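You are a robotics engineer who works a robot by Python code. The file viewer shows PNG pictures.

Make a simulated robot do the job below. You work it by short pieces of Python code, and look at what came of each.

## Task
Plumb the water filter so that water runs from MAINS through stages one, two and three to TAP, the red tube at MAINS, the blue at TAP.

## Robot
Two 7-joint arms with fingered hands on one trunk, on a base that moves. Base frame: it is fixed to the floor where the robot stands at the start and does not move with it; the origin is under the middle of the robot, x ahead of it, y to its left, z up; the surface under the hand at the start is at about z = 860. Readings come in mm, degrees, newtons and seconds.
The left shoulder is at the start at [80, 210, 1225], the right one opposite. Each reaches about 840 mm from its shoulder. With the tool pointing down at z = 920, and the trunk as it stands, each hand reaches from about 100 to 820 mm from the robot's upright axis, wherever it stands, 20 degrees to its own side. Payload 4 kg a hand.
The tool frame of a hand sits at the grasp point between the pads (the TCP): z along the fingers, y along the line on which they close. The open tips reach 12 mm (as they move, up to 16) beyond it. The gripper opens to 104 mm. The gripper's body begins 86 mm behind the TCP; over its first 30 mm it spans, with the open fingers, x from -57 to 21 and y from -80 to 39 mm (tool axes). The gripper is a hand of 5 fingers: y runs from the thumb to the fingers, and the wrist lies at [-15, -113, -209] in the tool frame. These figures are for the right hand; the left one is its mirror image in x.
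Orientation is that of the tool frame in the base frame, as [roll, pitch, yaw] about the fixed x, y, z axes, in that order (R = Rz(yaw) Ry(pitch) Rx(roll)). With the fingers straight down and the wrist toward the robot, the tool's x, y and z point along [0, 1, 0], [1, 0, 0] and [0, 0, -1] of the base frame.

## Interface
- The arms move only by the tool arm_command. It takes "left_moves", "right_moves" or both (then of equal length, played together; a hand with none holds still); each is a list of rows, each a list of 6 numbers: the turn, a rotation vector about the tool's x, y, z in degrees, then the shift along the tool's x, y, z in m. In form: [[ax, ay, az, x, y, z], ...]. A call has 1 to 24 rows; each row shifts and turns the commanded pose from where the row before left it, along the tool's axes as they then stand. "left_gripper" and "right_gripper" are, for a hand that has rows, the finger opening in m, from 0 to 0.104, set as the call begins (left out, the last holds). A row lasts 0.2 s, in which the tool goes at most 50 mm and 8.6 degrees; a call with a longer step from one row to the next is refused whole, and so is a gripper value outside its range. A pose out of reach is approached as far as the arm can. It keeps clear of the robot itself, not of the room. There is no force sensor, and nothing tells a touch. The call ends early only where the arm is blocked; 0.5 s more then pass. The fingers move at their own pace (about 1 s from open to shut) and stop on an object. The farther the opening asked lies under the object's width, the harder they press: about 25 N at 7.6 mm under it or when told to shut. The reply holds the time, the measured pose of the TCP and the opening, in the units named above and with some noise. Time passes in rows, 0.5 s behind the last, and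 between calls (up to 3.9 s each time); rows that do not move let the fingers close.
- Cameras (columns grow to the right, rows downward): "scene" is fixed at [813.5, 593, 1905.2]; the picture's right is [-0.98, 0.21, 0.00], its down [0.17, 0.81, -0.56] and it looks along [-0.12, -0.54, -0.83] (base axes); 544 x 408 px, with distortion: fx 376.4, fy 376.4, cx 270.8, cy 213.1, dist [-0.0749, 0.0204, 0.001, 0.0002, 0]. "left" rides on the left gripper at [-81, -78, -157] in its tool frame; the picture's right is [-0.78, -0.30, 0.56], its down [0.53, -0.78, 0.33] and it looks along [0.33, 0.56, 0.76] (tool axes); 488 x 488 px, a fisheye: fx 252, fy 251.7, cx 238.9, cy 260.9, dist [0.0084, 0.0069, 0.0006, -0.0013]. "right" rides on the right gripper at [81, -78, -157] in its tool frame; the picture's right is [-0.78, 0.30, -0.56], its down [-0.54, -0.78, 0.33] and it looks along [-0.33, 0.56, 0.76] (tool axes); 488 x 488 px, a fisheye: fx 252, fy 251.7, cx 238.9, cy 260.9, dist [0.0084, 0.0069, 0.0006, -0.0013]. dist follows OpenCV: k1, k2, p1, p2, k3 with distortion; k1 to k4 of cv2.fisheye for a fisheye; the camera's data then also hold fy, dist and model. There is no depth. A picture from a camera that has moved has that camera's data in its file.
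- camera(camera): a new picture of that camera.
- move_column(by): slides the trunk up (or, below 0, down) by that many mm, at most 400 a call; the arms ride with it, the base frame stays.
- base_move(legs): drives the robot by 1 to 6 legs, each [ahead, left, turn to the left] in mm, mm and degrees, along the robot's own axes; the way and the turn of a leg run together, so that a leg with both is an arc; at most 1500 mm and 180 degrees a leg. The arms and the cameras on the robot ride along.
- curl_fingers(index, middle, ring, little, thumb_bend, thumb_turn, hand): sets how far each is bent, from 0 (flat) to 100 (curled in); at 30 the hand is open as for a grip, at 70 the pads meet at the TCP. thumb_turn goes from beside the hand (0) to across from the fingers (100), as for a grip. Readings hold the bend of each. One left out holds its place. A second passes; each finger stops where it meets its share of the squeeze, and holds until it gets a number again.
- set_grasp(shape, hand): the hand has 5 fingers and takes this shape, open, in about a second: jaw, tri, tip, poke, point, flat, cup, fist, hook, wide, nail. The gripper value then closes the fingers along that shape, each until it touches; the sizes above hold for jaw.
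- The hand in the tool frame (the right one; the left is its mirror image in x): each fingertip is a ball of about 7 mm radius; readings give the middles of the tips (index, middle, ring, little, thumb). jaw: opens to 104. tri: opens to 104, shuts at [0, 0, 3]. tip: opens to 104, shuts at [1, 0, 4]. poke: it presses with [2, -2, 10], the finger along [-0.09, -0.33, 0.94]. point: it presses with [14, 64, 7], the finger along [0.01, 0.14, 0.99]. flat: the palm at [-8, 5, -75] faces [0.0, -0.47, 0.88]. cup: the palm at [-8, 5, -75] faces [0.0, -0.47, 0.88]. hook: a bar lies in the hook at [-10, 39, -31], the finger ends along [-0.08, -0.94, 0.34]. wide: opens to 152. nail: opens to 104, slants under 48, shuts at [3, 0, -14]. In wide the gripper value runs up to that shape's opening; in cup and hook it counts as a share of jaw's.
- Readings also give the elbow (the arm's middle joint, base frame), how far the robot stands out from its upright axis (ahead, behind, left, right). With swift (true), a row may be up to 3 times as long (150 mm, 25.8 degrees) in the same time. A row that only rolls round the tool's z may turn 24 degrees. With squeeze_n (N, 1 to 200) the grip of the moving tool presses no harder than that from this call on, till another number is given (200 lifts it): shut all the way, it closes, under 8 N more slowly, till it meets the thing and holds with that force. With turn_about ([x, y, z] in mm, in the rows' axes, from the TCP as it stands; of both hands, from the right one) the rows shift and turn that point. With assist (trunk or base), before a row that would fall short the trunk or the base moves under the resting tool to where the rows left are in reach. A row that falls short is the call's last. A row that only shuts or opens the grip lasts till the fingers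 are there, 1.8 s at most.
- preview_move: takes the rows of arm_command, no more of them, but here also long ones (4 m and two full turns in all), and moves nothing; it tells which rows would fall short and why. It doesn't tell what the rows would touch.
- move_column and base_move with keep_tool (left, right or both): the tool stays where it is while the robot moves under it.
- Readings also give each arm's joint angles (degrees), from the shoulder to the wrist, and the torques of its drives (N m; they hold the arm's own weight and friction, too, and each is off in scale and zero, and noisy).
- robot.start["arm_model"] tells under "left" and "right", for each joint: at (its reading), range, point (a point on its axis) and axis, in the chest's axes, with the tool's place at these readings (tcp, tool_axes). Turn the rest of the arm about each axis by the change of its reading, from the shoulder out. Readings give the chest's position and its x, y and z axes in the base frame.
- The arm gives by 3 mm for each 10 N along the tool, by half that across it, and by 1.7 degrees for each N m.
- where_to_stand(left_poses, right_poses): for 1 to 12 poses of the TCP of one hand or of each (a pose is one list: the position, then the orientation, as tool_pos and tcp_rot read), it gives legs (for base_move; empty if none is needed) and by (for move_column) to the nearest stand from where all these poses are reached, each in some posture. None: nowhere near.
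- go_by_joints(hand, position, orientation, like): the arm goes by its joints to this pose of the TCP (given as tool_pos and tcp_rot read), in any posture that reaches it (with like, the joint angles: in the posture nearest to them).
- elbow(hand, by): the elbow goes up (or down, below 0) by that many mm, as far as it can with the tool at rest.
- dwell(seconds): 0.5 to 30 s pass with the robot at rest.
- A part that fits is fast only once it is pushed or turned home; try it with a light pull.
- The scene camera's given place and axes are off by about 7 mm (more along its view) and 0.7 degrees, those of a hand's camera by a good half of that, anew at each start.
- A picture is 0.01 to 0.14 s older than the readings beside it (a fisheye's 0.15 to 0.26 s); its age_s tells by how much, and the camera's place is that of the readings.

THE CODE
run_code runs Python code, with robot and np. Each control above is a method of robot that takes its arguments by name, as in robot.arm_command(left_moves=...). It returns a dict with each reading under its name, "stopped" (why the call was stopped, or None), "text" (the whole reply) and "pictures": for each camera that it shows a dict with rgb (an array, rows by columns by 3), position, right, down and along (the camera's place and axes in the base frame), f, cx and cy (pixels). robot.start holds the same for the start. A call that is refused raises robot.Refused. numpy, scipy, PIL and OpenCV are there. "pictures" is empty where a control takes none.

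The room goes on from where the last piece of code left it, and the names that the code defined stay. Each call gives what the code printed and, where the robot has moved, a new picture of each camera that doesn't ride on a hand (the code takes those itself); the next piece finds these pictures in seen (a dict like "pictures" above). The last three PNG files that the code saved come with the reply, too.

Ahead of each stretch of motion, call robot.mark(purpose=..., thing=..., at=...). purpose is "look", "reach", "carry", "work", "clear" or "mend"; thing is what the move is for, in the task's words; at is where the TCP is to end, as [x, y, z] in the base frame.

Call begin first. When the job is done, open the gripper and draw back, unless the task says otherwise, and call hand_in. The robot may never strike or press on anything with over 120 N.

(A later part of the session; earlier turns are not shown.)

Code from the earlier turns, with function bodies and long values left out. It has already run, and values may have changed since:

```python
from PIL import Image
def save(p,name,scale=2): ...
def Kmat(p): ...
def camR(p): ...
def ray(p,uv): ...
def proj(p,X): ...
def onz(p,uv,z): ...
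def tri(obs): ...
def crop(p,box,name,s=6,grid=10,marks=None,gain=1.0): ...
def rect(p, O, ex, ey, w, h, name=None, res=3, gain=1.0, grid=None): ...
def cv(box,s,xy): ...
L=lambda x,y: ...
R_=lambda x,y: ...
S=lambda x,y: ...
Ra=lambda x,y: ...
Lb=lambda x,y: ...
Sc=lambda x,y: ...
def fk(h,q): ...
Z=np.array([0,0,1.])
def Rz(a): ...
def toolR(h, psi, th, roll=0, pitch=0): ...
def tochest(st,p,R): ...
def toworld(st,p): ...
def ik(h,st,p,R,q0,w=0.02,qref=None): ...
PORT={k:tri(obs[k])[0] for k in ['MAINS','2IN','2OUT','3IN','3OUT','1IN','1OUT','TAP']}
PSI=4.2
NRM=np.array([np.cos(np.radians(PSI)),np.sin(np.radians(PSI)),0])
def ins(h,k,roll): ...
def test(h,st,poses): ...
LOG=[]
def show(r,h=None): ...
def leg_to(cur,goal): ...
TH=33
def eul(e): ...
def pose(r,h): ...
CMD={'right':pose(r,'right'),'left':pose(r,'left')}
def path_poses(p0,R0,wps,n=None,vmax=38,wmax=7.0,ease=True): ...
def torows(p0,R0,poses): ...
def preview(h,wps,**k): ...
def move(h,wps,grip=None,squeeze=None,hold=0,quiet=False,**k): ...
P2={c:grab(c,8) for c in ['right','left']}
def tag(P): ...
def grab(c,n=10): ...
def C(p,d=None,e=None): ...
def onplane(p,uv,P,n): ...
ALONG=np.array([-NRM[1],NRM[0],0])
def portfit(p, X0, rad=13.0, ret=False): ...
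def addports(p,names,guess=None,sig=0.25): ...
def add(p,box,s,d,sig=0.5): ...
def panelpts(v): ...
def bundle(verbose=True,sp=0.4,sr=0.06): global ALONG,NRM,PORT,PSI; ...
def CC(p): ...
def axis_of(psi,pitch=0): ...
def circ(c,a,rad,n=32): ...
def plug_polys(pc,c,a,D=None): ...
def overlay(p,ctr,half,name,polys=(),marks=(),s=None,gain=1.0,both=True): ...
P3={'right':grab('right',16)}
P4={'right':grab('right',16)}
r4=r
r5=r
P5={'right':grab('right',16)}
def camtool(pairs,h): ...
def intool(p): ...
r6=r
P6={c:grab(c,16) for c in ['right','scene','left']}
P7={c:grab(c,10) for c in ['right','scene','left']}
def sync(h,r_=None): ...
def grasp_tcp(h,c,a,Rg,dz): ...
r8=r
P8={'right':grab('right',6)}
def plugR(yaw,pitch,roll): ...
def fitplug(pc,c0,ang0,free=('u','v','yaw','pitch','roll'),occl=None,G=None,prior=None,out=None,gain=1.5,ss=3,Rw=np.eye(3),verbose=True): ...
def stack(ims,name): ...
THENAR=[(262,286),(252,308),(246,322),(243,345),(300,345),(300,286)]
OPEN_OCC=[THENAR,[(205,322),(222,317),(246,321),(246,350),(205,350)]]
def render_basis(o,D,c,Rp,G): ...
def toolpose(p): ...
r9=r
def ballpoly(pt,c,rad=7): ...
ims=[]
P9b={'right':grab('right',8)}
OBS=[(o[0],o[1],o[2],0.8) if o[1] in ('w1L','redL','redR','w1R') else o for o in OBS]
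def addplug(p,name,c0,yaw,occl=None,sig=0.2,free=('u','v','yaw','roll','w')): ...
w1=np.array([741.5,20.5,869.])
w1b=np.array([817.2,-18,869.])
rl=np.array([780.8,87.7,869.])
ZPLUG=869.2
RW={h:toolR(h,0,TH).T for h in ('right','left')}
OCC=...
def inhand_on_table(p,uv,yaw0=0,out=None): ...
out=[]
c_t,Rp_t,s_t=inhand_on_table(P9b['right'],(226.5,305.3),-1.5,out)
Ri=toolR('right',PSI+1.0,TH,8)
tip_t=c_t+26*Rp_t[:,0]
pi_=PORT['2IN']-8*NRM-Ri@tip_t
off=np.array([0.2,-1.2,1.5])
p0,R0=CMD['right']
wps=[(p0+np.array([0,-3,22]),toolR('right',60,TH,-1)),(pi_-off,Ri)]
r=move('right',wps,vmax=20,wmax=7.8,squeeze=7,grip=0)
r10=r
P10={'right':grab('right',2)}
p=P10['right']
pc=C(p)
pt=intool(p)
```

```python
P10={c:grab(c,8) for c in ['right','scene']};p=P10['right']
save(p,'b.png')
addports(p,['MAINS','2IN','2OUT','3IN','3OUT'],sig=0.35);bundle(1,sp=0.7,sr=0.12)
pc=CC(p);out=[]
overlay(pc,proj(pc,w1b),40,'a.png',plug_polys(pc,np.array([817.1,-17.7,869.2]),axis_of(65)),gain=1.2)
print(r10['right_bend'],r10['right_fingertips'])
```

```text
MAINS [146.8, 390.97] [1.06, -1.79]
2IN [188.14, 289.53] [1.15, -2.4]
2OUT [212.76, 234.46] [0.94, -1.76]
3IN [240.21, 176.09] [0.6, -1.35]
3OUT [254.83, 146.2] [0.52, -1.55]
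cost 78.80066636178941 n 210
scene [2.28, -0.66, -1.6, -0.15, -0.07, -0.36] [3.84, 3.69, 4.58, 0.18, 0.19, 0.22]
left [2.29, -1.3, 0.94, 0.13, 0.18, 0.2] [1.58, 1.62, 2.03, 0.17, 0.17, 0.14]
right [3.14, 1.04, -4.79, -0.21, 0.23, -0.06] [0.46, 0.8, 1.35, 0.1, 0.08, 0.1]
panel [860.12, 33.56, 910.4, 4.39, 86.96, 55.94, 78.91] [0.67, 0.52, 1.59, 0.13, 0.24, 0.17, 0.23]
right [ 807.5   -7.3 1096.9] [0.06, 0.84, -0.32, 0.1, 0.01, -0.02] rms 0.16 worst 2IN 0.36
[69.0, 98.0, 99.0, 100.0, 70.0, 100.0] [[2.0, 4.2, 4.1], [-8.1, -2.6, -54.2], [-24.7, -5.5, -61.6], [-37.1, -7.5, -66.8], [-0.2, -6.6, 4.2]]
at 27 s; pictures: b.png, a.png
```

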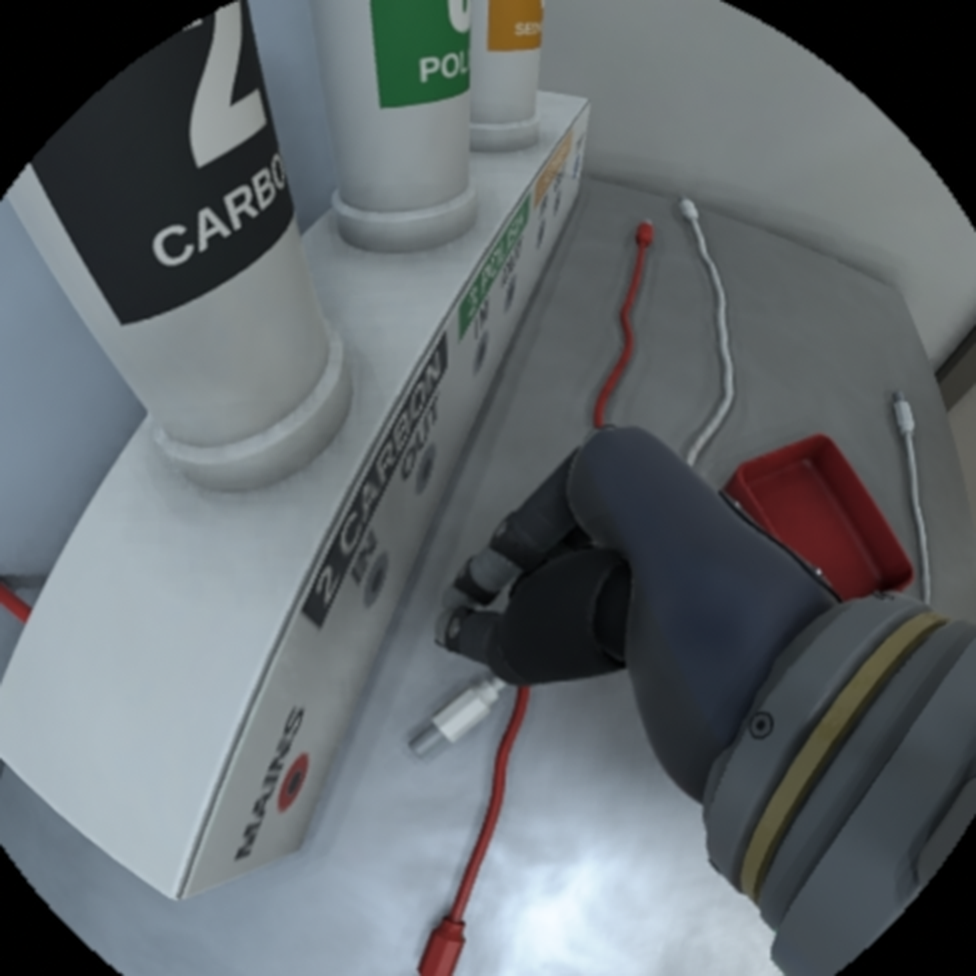

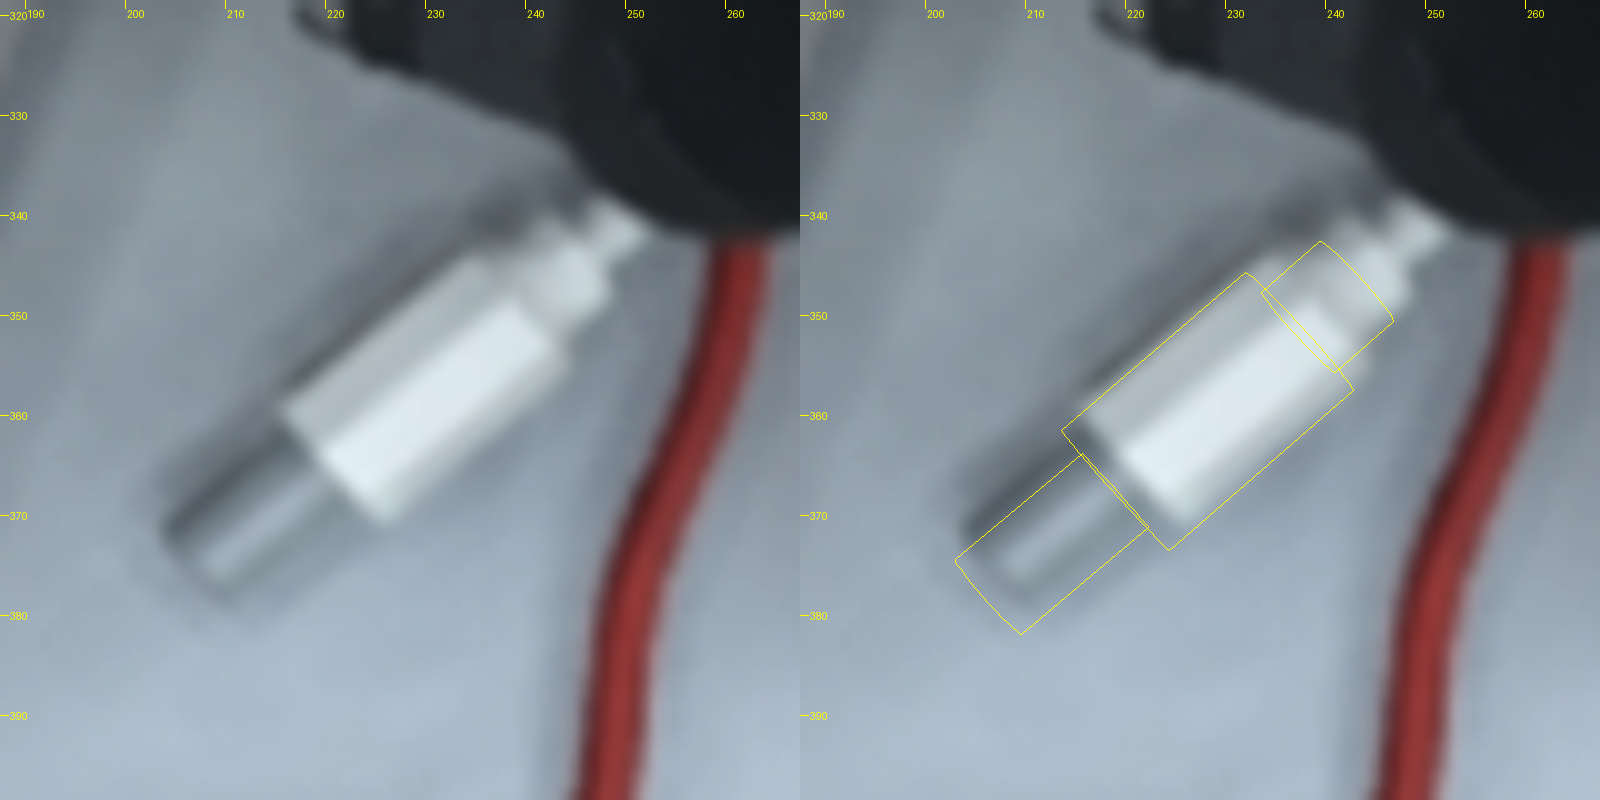

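```python
out=[];pc=CC(P10['right'])
c,Rp,s=fitplug(pc,onz(pc,(229.8,357.2),ZPLUG),(63,0,24),('u','v','yaw','roll'),occl=[[(240,325),(245,337),(254,345),(280,345),(280,320)]],out=out,gain=1.1)
cw=c;psi=s['yaw'];a=axis_of(psi);Rg=toolR('right',psi,TH,2.5)
TIPMID=np.array([1.8,-2.0,4.0])
def grasp_tcp(h,c,a,Rg,dz,back=1.5):
    tm=TIPMID*([1,1,1] if h=='right' else [-1,1,1])
    return c-back*a+Z*dz-Rg@tm
pg=grasp_tcp('right',cw,a,Rg,3);print(pg)
OFF={'right':(toolpose(P10['right'])[0]+pose(r10,'right')[0])/2-CMD['right'][0]};print(OFF)
robot.mark(purpose='mend',thing='white tube end that slipped',at=pg.tolist())
wps=[(pg+np.array([0,-8,26]),toolR('right',55,TH,3)),(pg-OFF['right'],Rg)]
r=move('right',wps,grip=27,squeeze=13,vmax=14);r11=r
print(r['right_joint torques'])
P11={'right':grab('right',6)};p=P11['right']
addports(p,['MAINS','2IN','3IN','3OUT','1IN','1OUT']);bundle(1,sp=0.7,sr=0.12)
pc=CC(p);pT,RT=toolpose(p);print(pT)
c,Rp,s=fitplug(pc,cw,(psi,0,24),('u','v','yaw','pitch','roll'),occl=[THENAR,[(208,320),(222,315),(246,320),(246,350),(205,350)]],out=out,gain=1.1)
stack(out,'b.png');pt=intool(p)
overlay(pc,(228,302),40,'a.png',plug_polys(pc,c,Rp[:,0])+[ballpoly(pt,np.array(r['right_fingertips'][i])) for i in (0,4)],gain=1.2)
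```

```text
fit {'u': (0.24, 0.04), 'v': (0.17, 0.04), 'yaw': (63.6, 0.15), 'roll': (26.36, 0.41)} rms 3.09 it 3 c [817.  -20.2 869.2]
[816.5 -25.8 874.5]
{'right': array([ 0.6, -0.9,  0.1])}
t 29.7 pos [817.4 -25.6 875.1] err [ 1.4 -0.7  0.7] roterr [0.25, 0.17, -0.01] open 27.2
 tips [-0.3, 20.2, 3.6] [0.0, -21.3, 3.5] q [44.2, 37.2, -49.3, 75.2, 25.2, -54.3, 53.1] elbow [380.8, -170.1, 980.4] chest [138.5, 131.2, 1225.1]
[-0.79, 10.74, 2.21, 5.35, -0.08, 0.86, -0.18]
MAINS [146.24, 240.29] [2.04, 0.04]
2IN [257.92, 220.47] [1.47, 0.35]
3IN [387.59, 203.52] [0.43, 0.48]
3OUT [421.4, 200.27] [0.29, 0.51]
1IN [455.88, 197.37] [0.21, 0.44]
1OUT [473.89, 196.09] [0.22, 0.41]
cost 83.16480223738702 n 222
scene [2.22, -0.65, -1.82, -0.15, -0.07, -0.34] [3.84, 3.69, 4.58, 0.18, 0.19, 0.22]
left [2.28, -1.31, 0.97, 0.14, 0.18, 0.22] [1.58, 1.62, 2.03, 0.17, 0.17, 0.14]
right [3.06, 1.07, -4.75, -0.22, 0.23, -0.05] [0.46, 0.79, 1.35, 0.1, 0.08, 0.1]
panel [860.25, 33.48, 910.1, 4.36, 87.01, 55.97, 78.93] [0.66, 0.51, 1.58, 0.13, 0.24, 0.16, 0.22]
right [ 746.8  -11.7 1053.3] [-0.32, 0.91, 0.71, 0.02, -0.02, 0.06] rms 0.05 worst MAINS 0.11
[816.5 -25.9 874.5]
 fit {'u': (-0.14, 0.04), 'v': (0.41, 0.04), 'yaw': (63.16, 0.19), 'pitch': (-1.75, 0.34), 'roll': (21.68, 0.36)} rms 2.67 it 9 c [817.3 -20.5 869.3]
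at 30 s; pictures: scene, b.png, a.png
```

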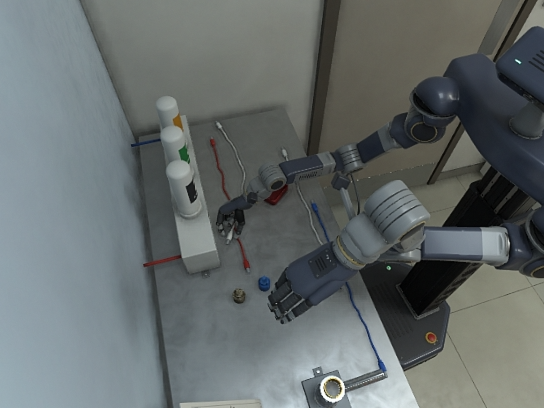

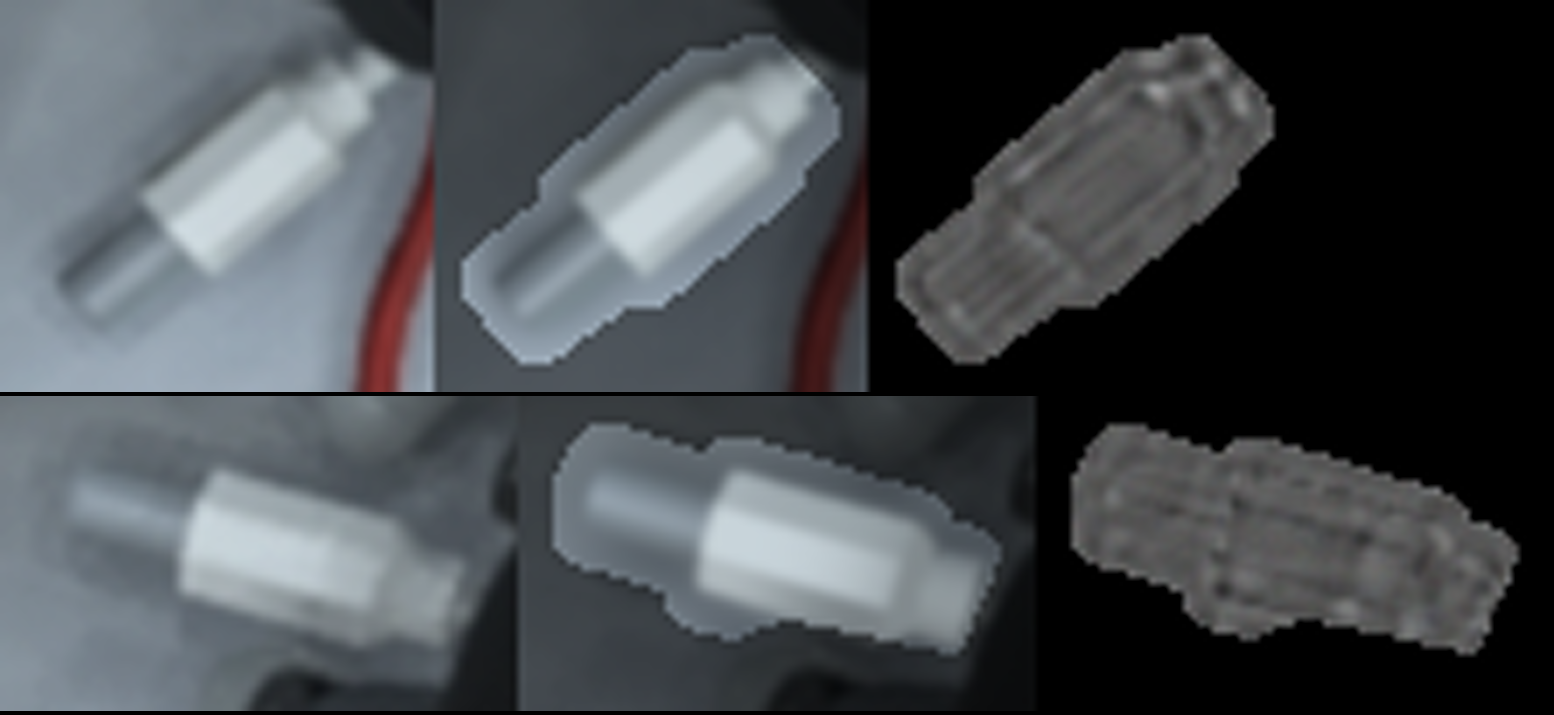

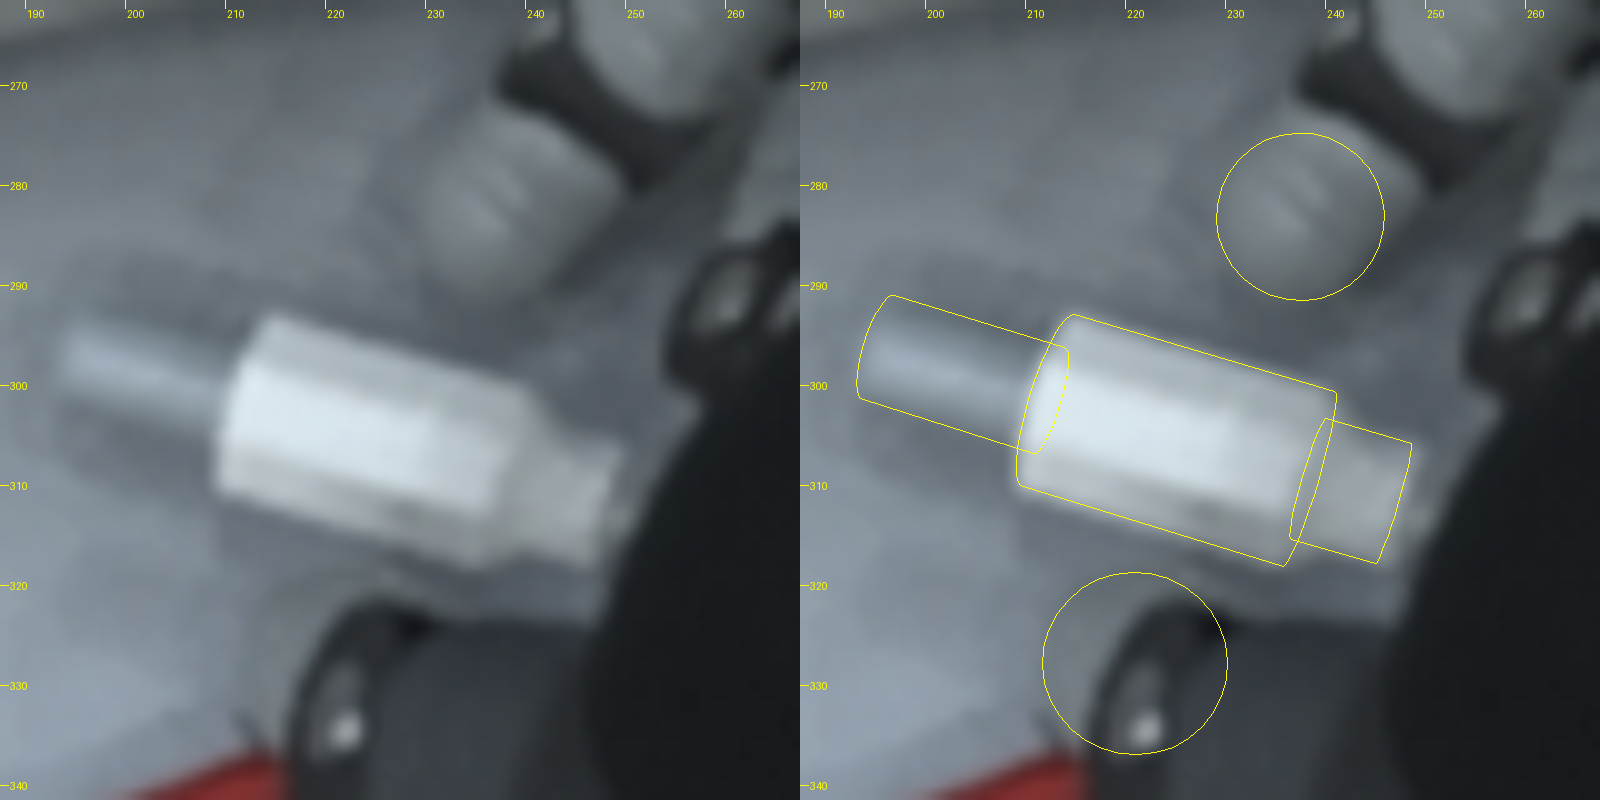

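```python
p0,R0=CMD['right']
r=move('right',[(p0+np.array([0.3,0.3,-5.2]),R0)],n=1)
print(r['right_joint torques']);r12a=r
r=move('right',[],grip=0,hold=4);r12=r
print(r['right_joint torques'],r['right_bend'])
P12={'right':grab('right',4)};p=P12['right']
addports(p,['MAINS','2IN','3IN','3OUT','1IN','1OUT']);bundle(1,sp=0.7,sr=0.12);print(toolpose(p)[0])
out=[];c_t,Rp_t,s_t=inhand_on_table(p,(226,305.3),0,out);pt=intool(p)
tp=np.array([r['right_fingertips'][i] for i in (0,4)]);print((tp-c_t)@RW['right'])
overlay(p,(228,302),40,'a.png',plug_polys(pt,c_t,Rp_t[:,0])+[ballpoly(pt,t) for t in tp],gain=1.2)
```

```text
t 30.4 pos [817.4 -24.3 872.7] err [1.1 0.3 3.5] roterr [0.47, -0.04, -0.16] open 28.5
 tips [-0.3, 20.2, 3.6] [1.9, -21.3, 3.4] q [44.1, 37.0, -49.2, 74.7, 25.2, -53.5, 52.9] elbow [381.2, -171.2, 977.1] chest [137.3, 129.7, 1225.3]
[-0.53, 7.57, 0.74, 3.96, -0.09, 0.08, -0.35]
t 32.3 pos [818.6 -25.9 871.2] err [ 2.3 -1.3  2. ] roterr [0.06, -0.39, 0.21] open 13.7
 tips [1.9, 11.2, 4.4] [-0.2, -13.4, 2.2] q [44.1, 36.9, -49.4, 74.7, 25.0, -53.2, 52.4] elbow [381.2, -169.8, 975.8] chest [137.7, 130.1, 1225.2]
[0.03, 8.27, 0.53, 3.98, -0.11, -0.01, -0.32] [67.0, 97.0, 100.0, 100.0, 65.0, 100.0]
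MAINS [145.09, 239.1] [-1.42, 0.25]
2IN [258.26, 218.86] [-0.98, -0.95]
3IN [388.86, 201.84] [-0.49, -2.33]
3OUT [422.74, 198.6] [-0.31, -2.65]
1IN [457.15, 195.8] [-0.17, -3.0]
1OUT [475.07, 194.54] [-0.1, -3.21]
cost 107.90762581561715 n 234
scene [2.21, -0.75, -1.66, -0.15, -0.07, -0.35] [3.84, 3.69, 4.57, 0.18, 0.19, 0.22]
left [2.35, -1.36, 1.02, 0.14, 0.17, 0.21] [1.58, 1.62, 2.03, 0.17, 0.17, 0.14]
right [3.22, 0.94, -4.69, -0.25, 0.2, -0.0] [0.45, 0.79, 1.35, 0.1, 0.07, 0.1]
panel [860.24, 33.49, 910.15, 4.38, 87.01, 55.95, 78.91] [0.65, 0.51, 1.57, 0.13, 0.23, 0.16, 0.22]
right [ 745.2  -10.2 1051.1] [0.18, -0.74, -0.7, 0.32, 0.06, -0.38] rms 0.12 worst 1OUT 0.25
[817.3 -25.8 871.7]
 fit {'u': (0.67, 0.05), 'v': (1.18, 0.05), 'yaw': (-0.08, 0.32), 'pitch': (-1.21, 0.6), 'roll': (23.71, 0.56)} rms 3.00 it 9 c [ 3.  -1.2  4.4]
[[ -0.9 -12.4  -0.6]
 [ -3.9  12.2   0.1]]
at 32 s; pictures: scene, a.png
```

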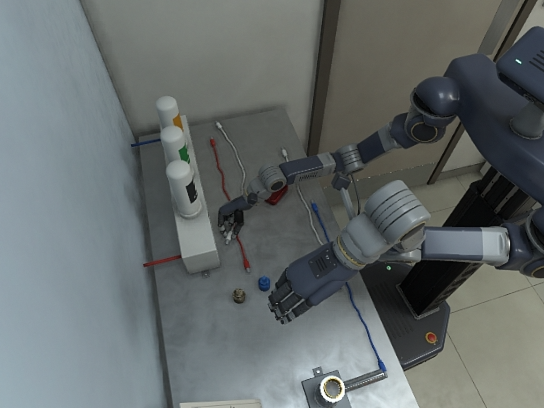

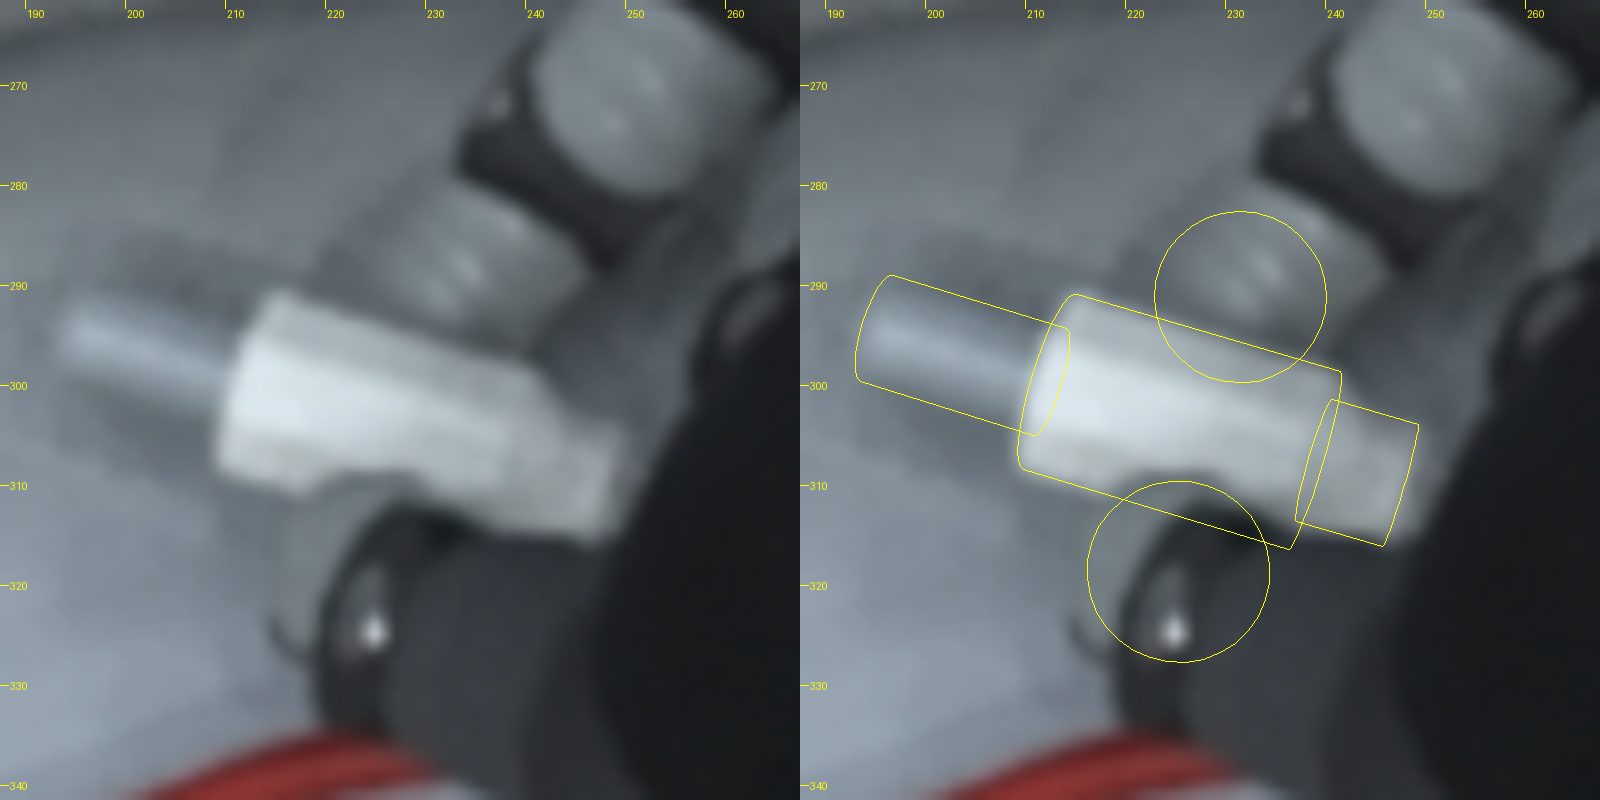

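```python
OBS=[o for o in OBS if o[0] is not P12['right']]
p0,R0=CMD['right']
robot.mark(purpose='carry',thing='white tube end to stage 2 IN',at=[854,-54,912])
r=move('right',[(p0+np.array([0,0,14]),R0)],n=3)
seq=[(r,grab('right',1))]
for i in range(3):
    if r['right_opening']<6: break
    r=robot.dwell(seconds=0.8);LOG.append(r);seq.append((r,grab('right',1)))
    print(r['t'],r['right_opening'],r['right_fingertips'][0],r['right_fingertips'][4],r['right_bend'])
ims=[]
for r_,p in seq:
    overlay(p,(223,304),33,'t.png',plug_polys(intool(p),c_t,Rp_t[:,0])[:2],s=10,gain=1.3,both=False);ims.append(np.array(Image.open('t.png')))
while len(ims)<4: ims.append(ims[-1]*0)
Image.fromarray(np.vstack([np.hstack(ims[:2]),np.hstack(ims[2:])])).save('a.png')
```

```text
t 33.4 pos [817.9 -26.3 882.4] err [ 1.6 -1.7 -0.8] roterr [0.16, 0.22, 0.09] open 14.2
 tips [0.7, 13.0, 3.9] [0.3, -14.4, 2.6] q [44.7, 38.3, -50.3, 75.9, 26.1, -55.3, 53.5] elbow [386.5, -170.3, 983.3] chest [139.4, 132.0, 1225.0]
34.2 14.2 [0.7, 13.0, 3.9] [0.3, -14.4, 2.6] [65.0, 100.0, 100.0, 100.0, 64.0, 100.0]
35.0 14.2 [0.7, 13.0, 3.9] [0.3, -14.4, 2.6] [65.0, 100.0, 100.0, 100.0, 64.0, 100.0]
35.8 14.2 [0.7, 13.0, 3.9] [0.3, -14.4, 2.6] [65.0, 100.0, 100.0, 100.0, 64.0, 100.0]
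at 36 s; pictures: scene, t.png, a.png
```

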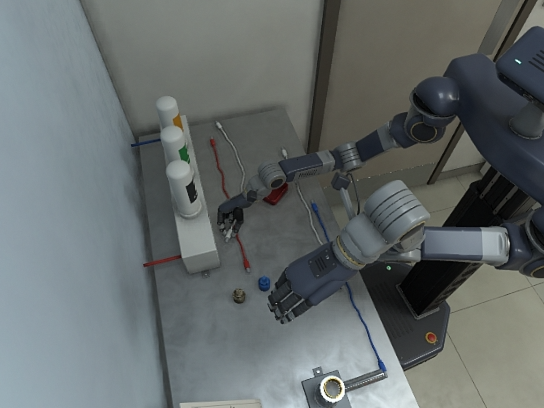

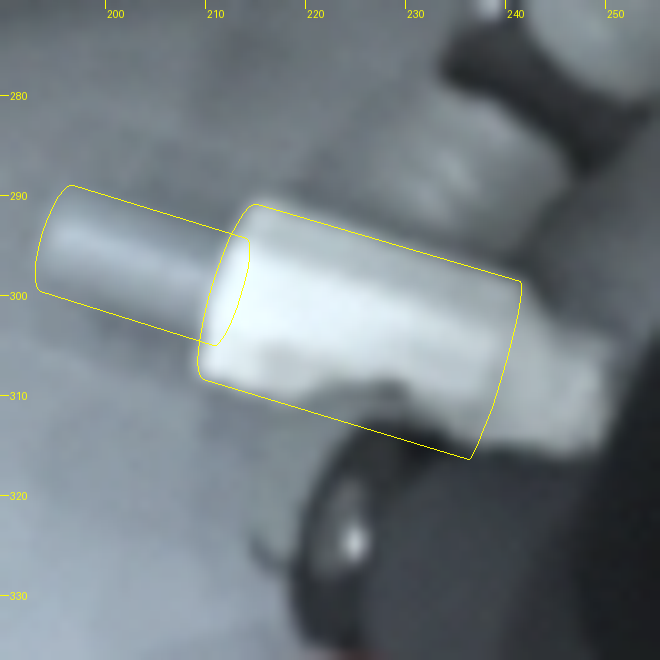

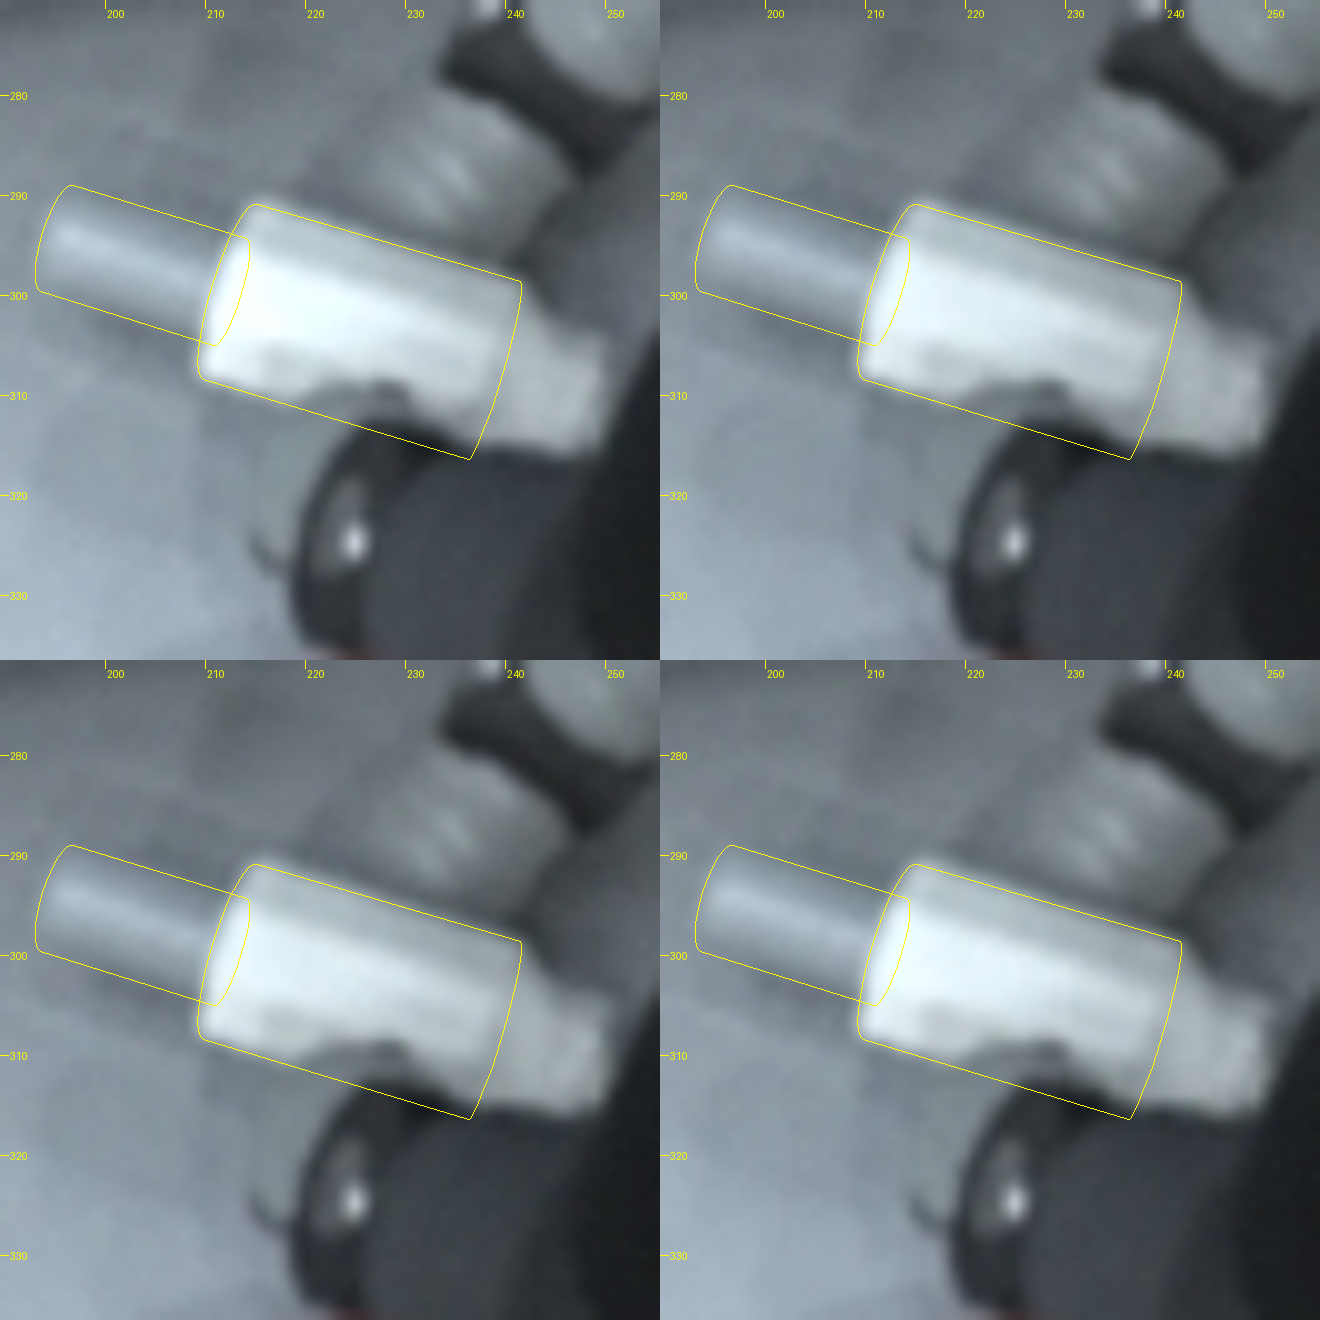

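```python
out=[];p=seq[-1][1];pt=intool(p)
OCC['right']=[[(260,286),(252,308),(248,322),(243,345),(300,345),(300,286)],[(200,318),(214,313),(220,306),(232,306),(238,312),(250,315),(250,350),(200,350)]]
c_t,Rp_t,s_t=fitplug(pt,c_t,(0,-1,24),('u','v','yaw','pitch','roll'),occl=OCC['right'],out=out,gain=1.2,Rw=RW['right'],prior={'pitch':2})
Ri=toolR('right',PSI,TH,4)
tip_t=c_t+26*Rp_t[:,0]
pi_=PORT['2IN']-7*NRM-Ri@tip_t
OFF['right']=np.array([1.0,-1.0,0.0])
p0,R0=CMD['right']
wps=[(p0+np.array([0,-6,14]),toolR('right',52,TH,3)),(pi_-OFF['right'],Ri)]
r=move('right',wps,vmax=20,wmax=6.5,hold=1);r13=r
P13={'right':grab('right',3)};p=P13['right'];pc=C(p);pt=intool(p)
overlay(p,(213,300),42,'a.png',plug_polys(pt,c_t,Rp_t[:,0])+[ballpoly(pt,np.array(r['right_fingertips'][i])) for i in (0,4)],[proj(pc,PORT['2IN'])],gain=1.9)
```

```text
fit {'u': (-0.13, 0.05), 'v': (0.25, 0.05), 'yaw': (-0.07, 0.36), 'pitch': (0.36, 0.64), 'roll': (23.94, 0.51)} rms 3.04 it 9 c [ 2.9 -0.9  4.2]
t 38.4 pos [828.3 -57.5 911. ] err [-0.  -1.3 -0.9] roterr [0.2, -0.08, 0.24] open 14.7
 tips [1.1, 11.6, 2.3] [0.5, -12.2, 1.3] q [20.3, 44.4, -40.7, 68.9, -14.9, -89.7, 120.9] elbow [443.0, -111.4, 1002.3] chest [139.6, 132.4, 1225.3]
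at 39 s; pictures: scene, a.png
```

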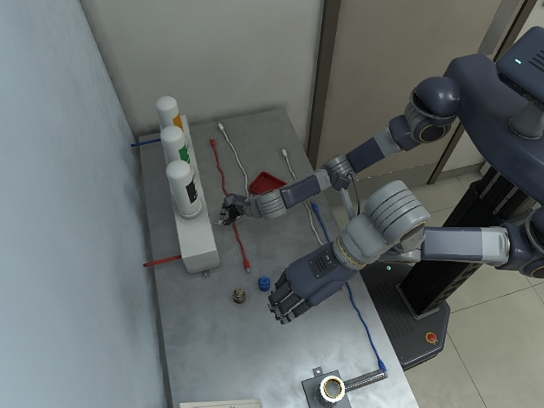

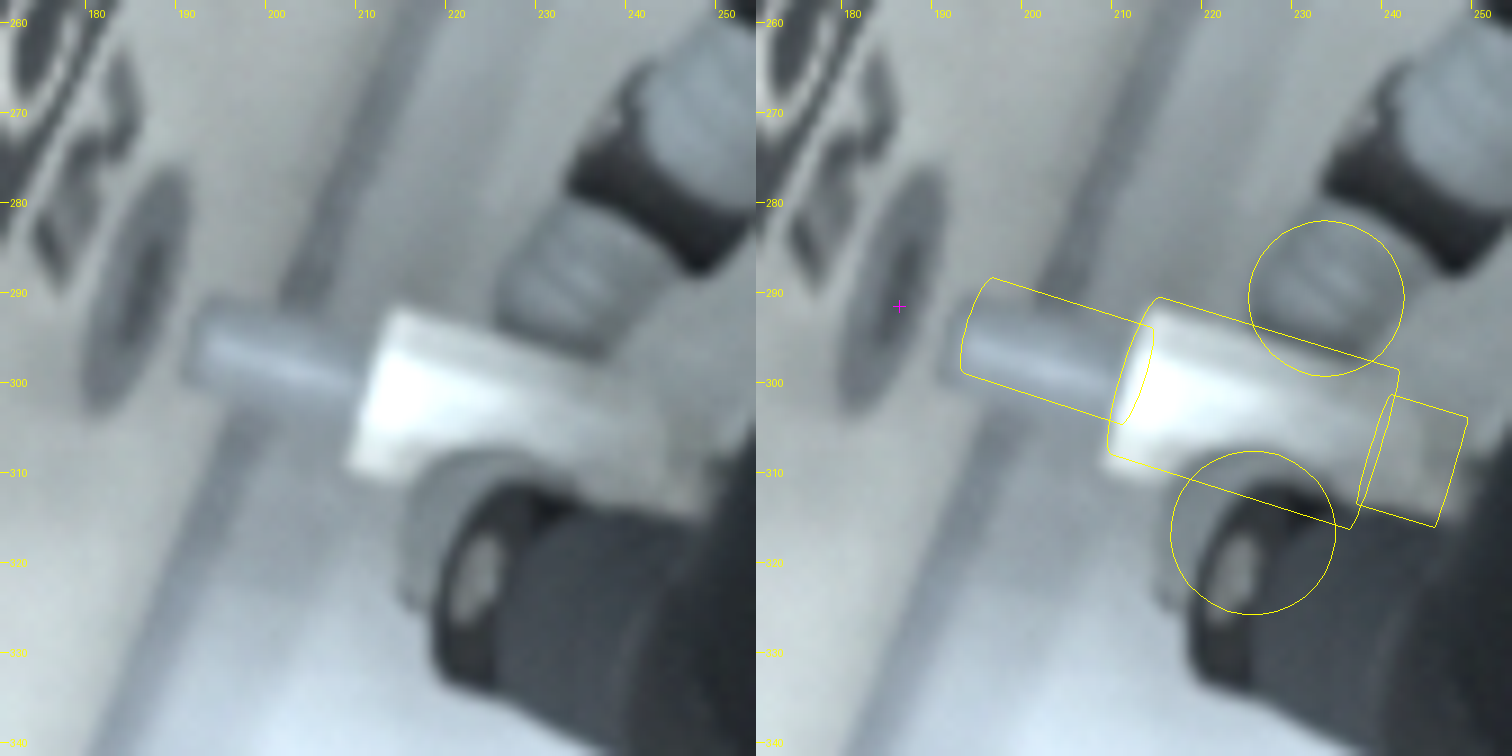

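```python
P13b={c:grab(c,n) for c,n in (('right',5),('scene',5))};p=P13b['right']
print(robot.preview_move(right_moves=[[0,0,0,0,0,0]])['text'])
addports(p,['MAINS','2OUT','3IN','3OUT'],sig=0.35);addports(p,['2IN'],sig=0.35);bundle(1,sp=0.7,sr=0.12)
pT,RT=toolpose(p);print('tool',pT,pose(r13,'right')[0]);pt=intool(p)
out=[]
occ=[[(260,286),(252,305),(248,322),(243,345),(300,345),(300,286)],[(200,320),(213,314),(220,305),(232,305),(238,311),(250,314),(250,350),(200,350)],[(170,270),(191,270),(189,305),(170,305)]]
c1,Rp1,s1=fitplug(pt,c_t+[0,-1,-1],(2,2,24),('u','v','w','yaw','pitch','roll'),occl=occ,out=out,gain=1.8,Rw=RW['right'])
c2,Rp2,s2=fitplug(pt,c_t+[0,-1,-1],(2,2,24),('u','v','yaw','pitch','roll'),occl=occ,out=out,gain=1.8,Rw=RW['right'])
for c_,Rp_ in((c1,Rp1),(c2,Rp2)):
    tip=pT+RT@(c_+26*Rp_[:,0]);print('tip-port (n,left,up)',np.array([NRM,ALONG,Z])@(tip-PORT['2IN']),'axis',(np.array([NRM,ALONG,Z])@RT@Rp_[:,0]).round(3).tolist())
stack(out,'b.png')
ps=CC(P13b['scene']) ;ps=C(P13b['scene'])
cw_=pT+RT@c2
overlay(ps,proj(ps,cw_),20,'c.png',plug_polys(ps,cw_,RT@Rp2[:,0]),[proj(ps,PORT['2IN'])],gain=1.6)
overlay(p,(213,300),42,'a.png',plug_polys(pt,c2,Rp2[:,0]),[proj(CC(p),PORT['2IN'])],gain=1.9)
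```

```text
every row is in reach
right fingertips at the last pose, as now bent (base frame): [[833.0, -66.0, 908.0], [796.0, -59.0, 948.0], [777.0, -56.0, 945.0], [764.0, -56.0, 945.0], [830.0, -47.0, 910.0]]
MAINS [143.58, 391.48] [-0.55, -1.08]
2OUT [210.37, 237.33] [-0.24, -0.73]
3IN [236.79, 182.5] [-0.28, -0.5]
3OUT [250.54, 155.28] [-0.35, -0.15]
2IN [186.08, 290.39] [-0.28, -1.04]
cost 84.69566710547676 n 232
scene [2.24, -0.68, -1.85, -0.15, -0.07, -0.34] [3.84, 3.69, 4.58, 0.18, 0.19, 0.22]
left [2.32, -1.35, 0.87, 0.14, 0.18, 0.21] [1.57, 1.62, 2.01, 0.17, 0.17, 0.14]
right [3.2, 1.13, -4.83, -0.21, 0.23, -0.05] [0.43, 0.78, 1.28, 0.09, 0.08, 0.1]
panel [860.25, 33.35, 910.16, 4.36, 87.03, 55.96, 78.94] [0.6, 0.48, 1.53, 0.13, 0.23, 0.16, 0.22]
right [ 805.4    5.5 1093.3] [-0.37, 0.37, -0.06, 0.0, 0.03, -0.02] rms 0.09 worst 3OUT 0.16
tool [828.  -57.5 912.2] [828.3 -57.5 911. ]
 fit {'u': (-1.12, 0.31), 'v': (-0.2, 0.26), 'w': (32.25, 2.89), 'yaw': (0.61, 1.44), 'pitch': (3.04, 3.21), 'roll': (45.19, 2.92)} rms 3.74 it 9 c [-10.5  10.8  29.6]
 fit {'u': (-1.96, 0.16), 'v': (-0.87, 0.19), 'yaw': (-4.91, 0.7), 'pitch': (-14.58, 1.04), 'roll': (46.99, 1.92)} rms 4.00 it 9 c [ 1.  -2.6  2.6]
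tip-port (n,left,up) [ -5.8  -9.2 -27.9] axis [0.998, 0.012, 0.054]
tip-port (n,left,up) [-11.8   0.1  -6.2] axis [0.965, -0.058, -0.257]
at 41 s; pictures: scene, b.png, c.png, a.png
```

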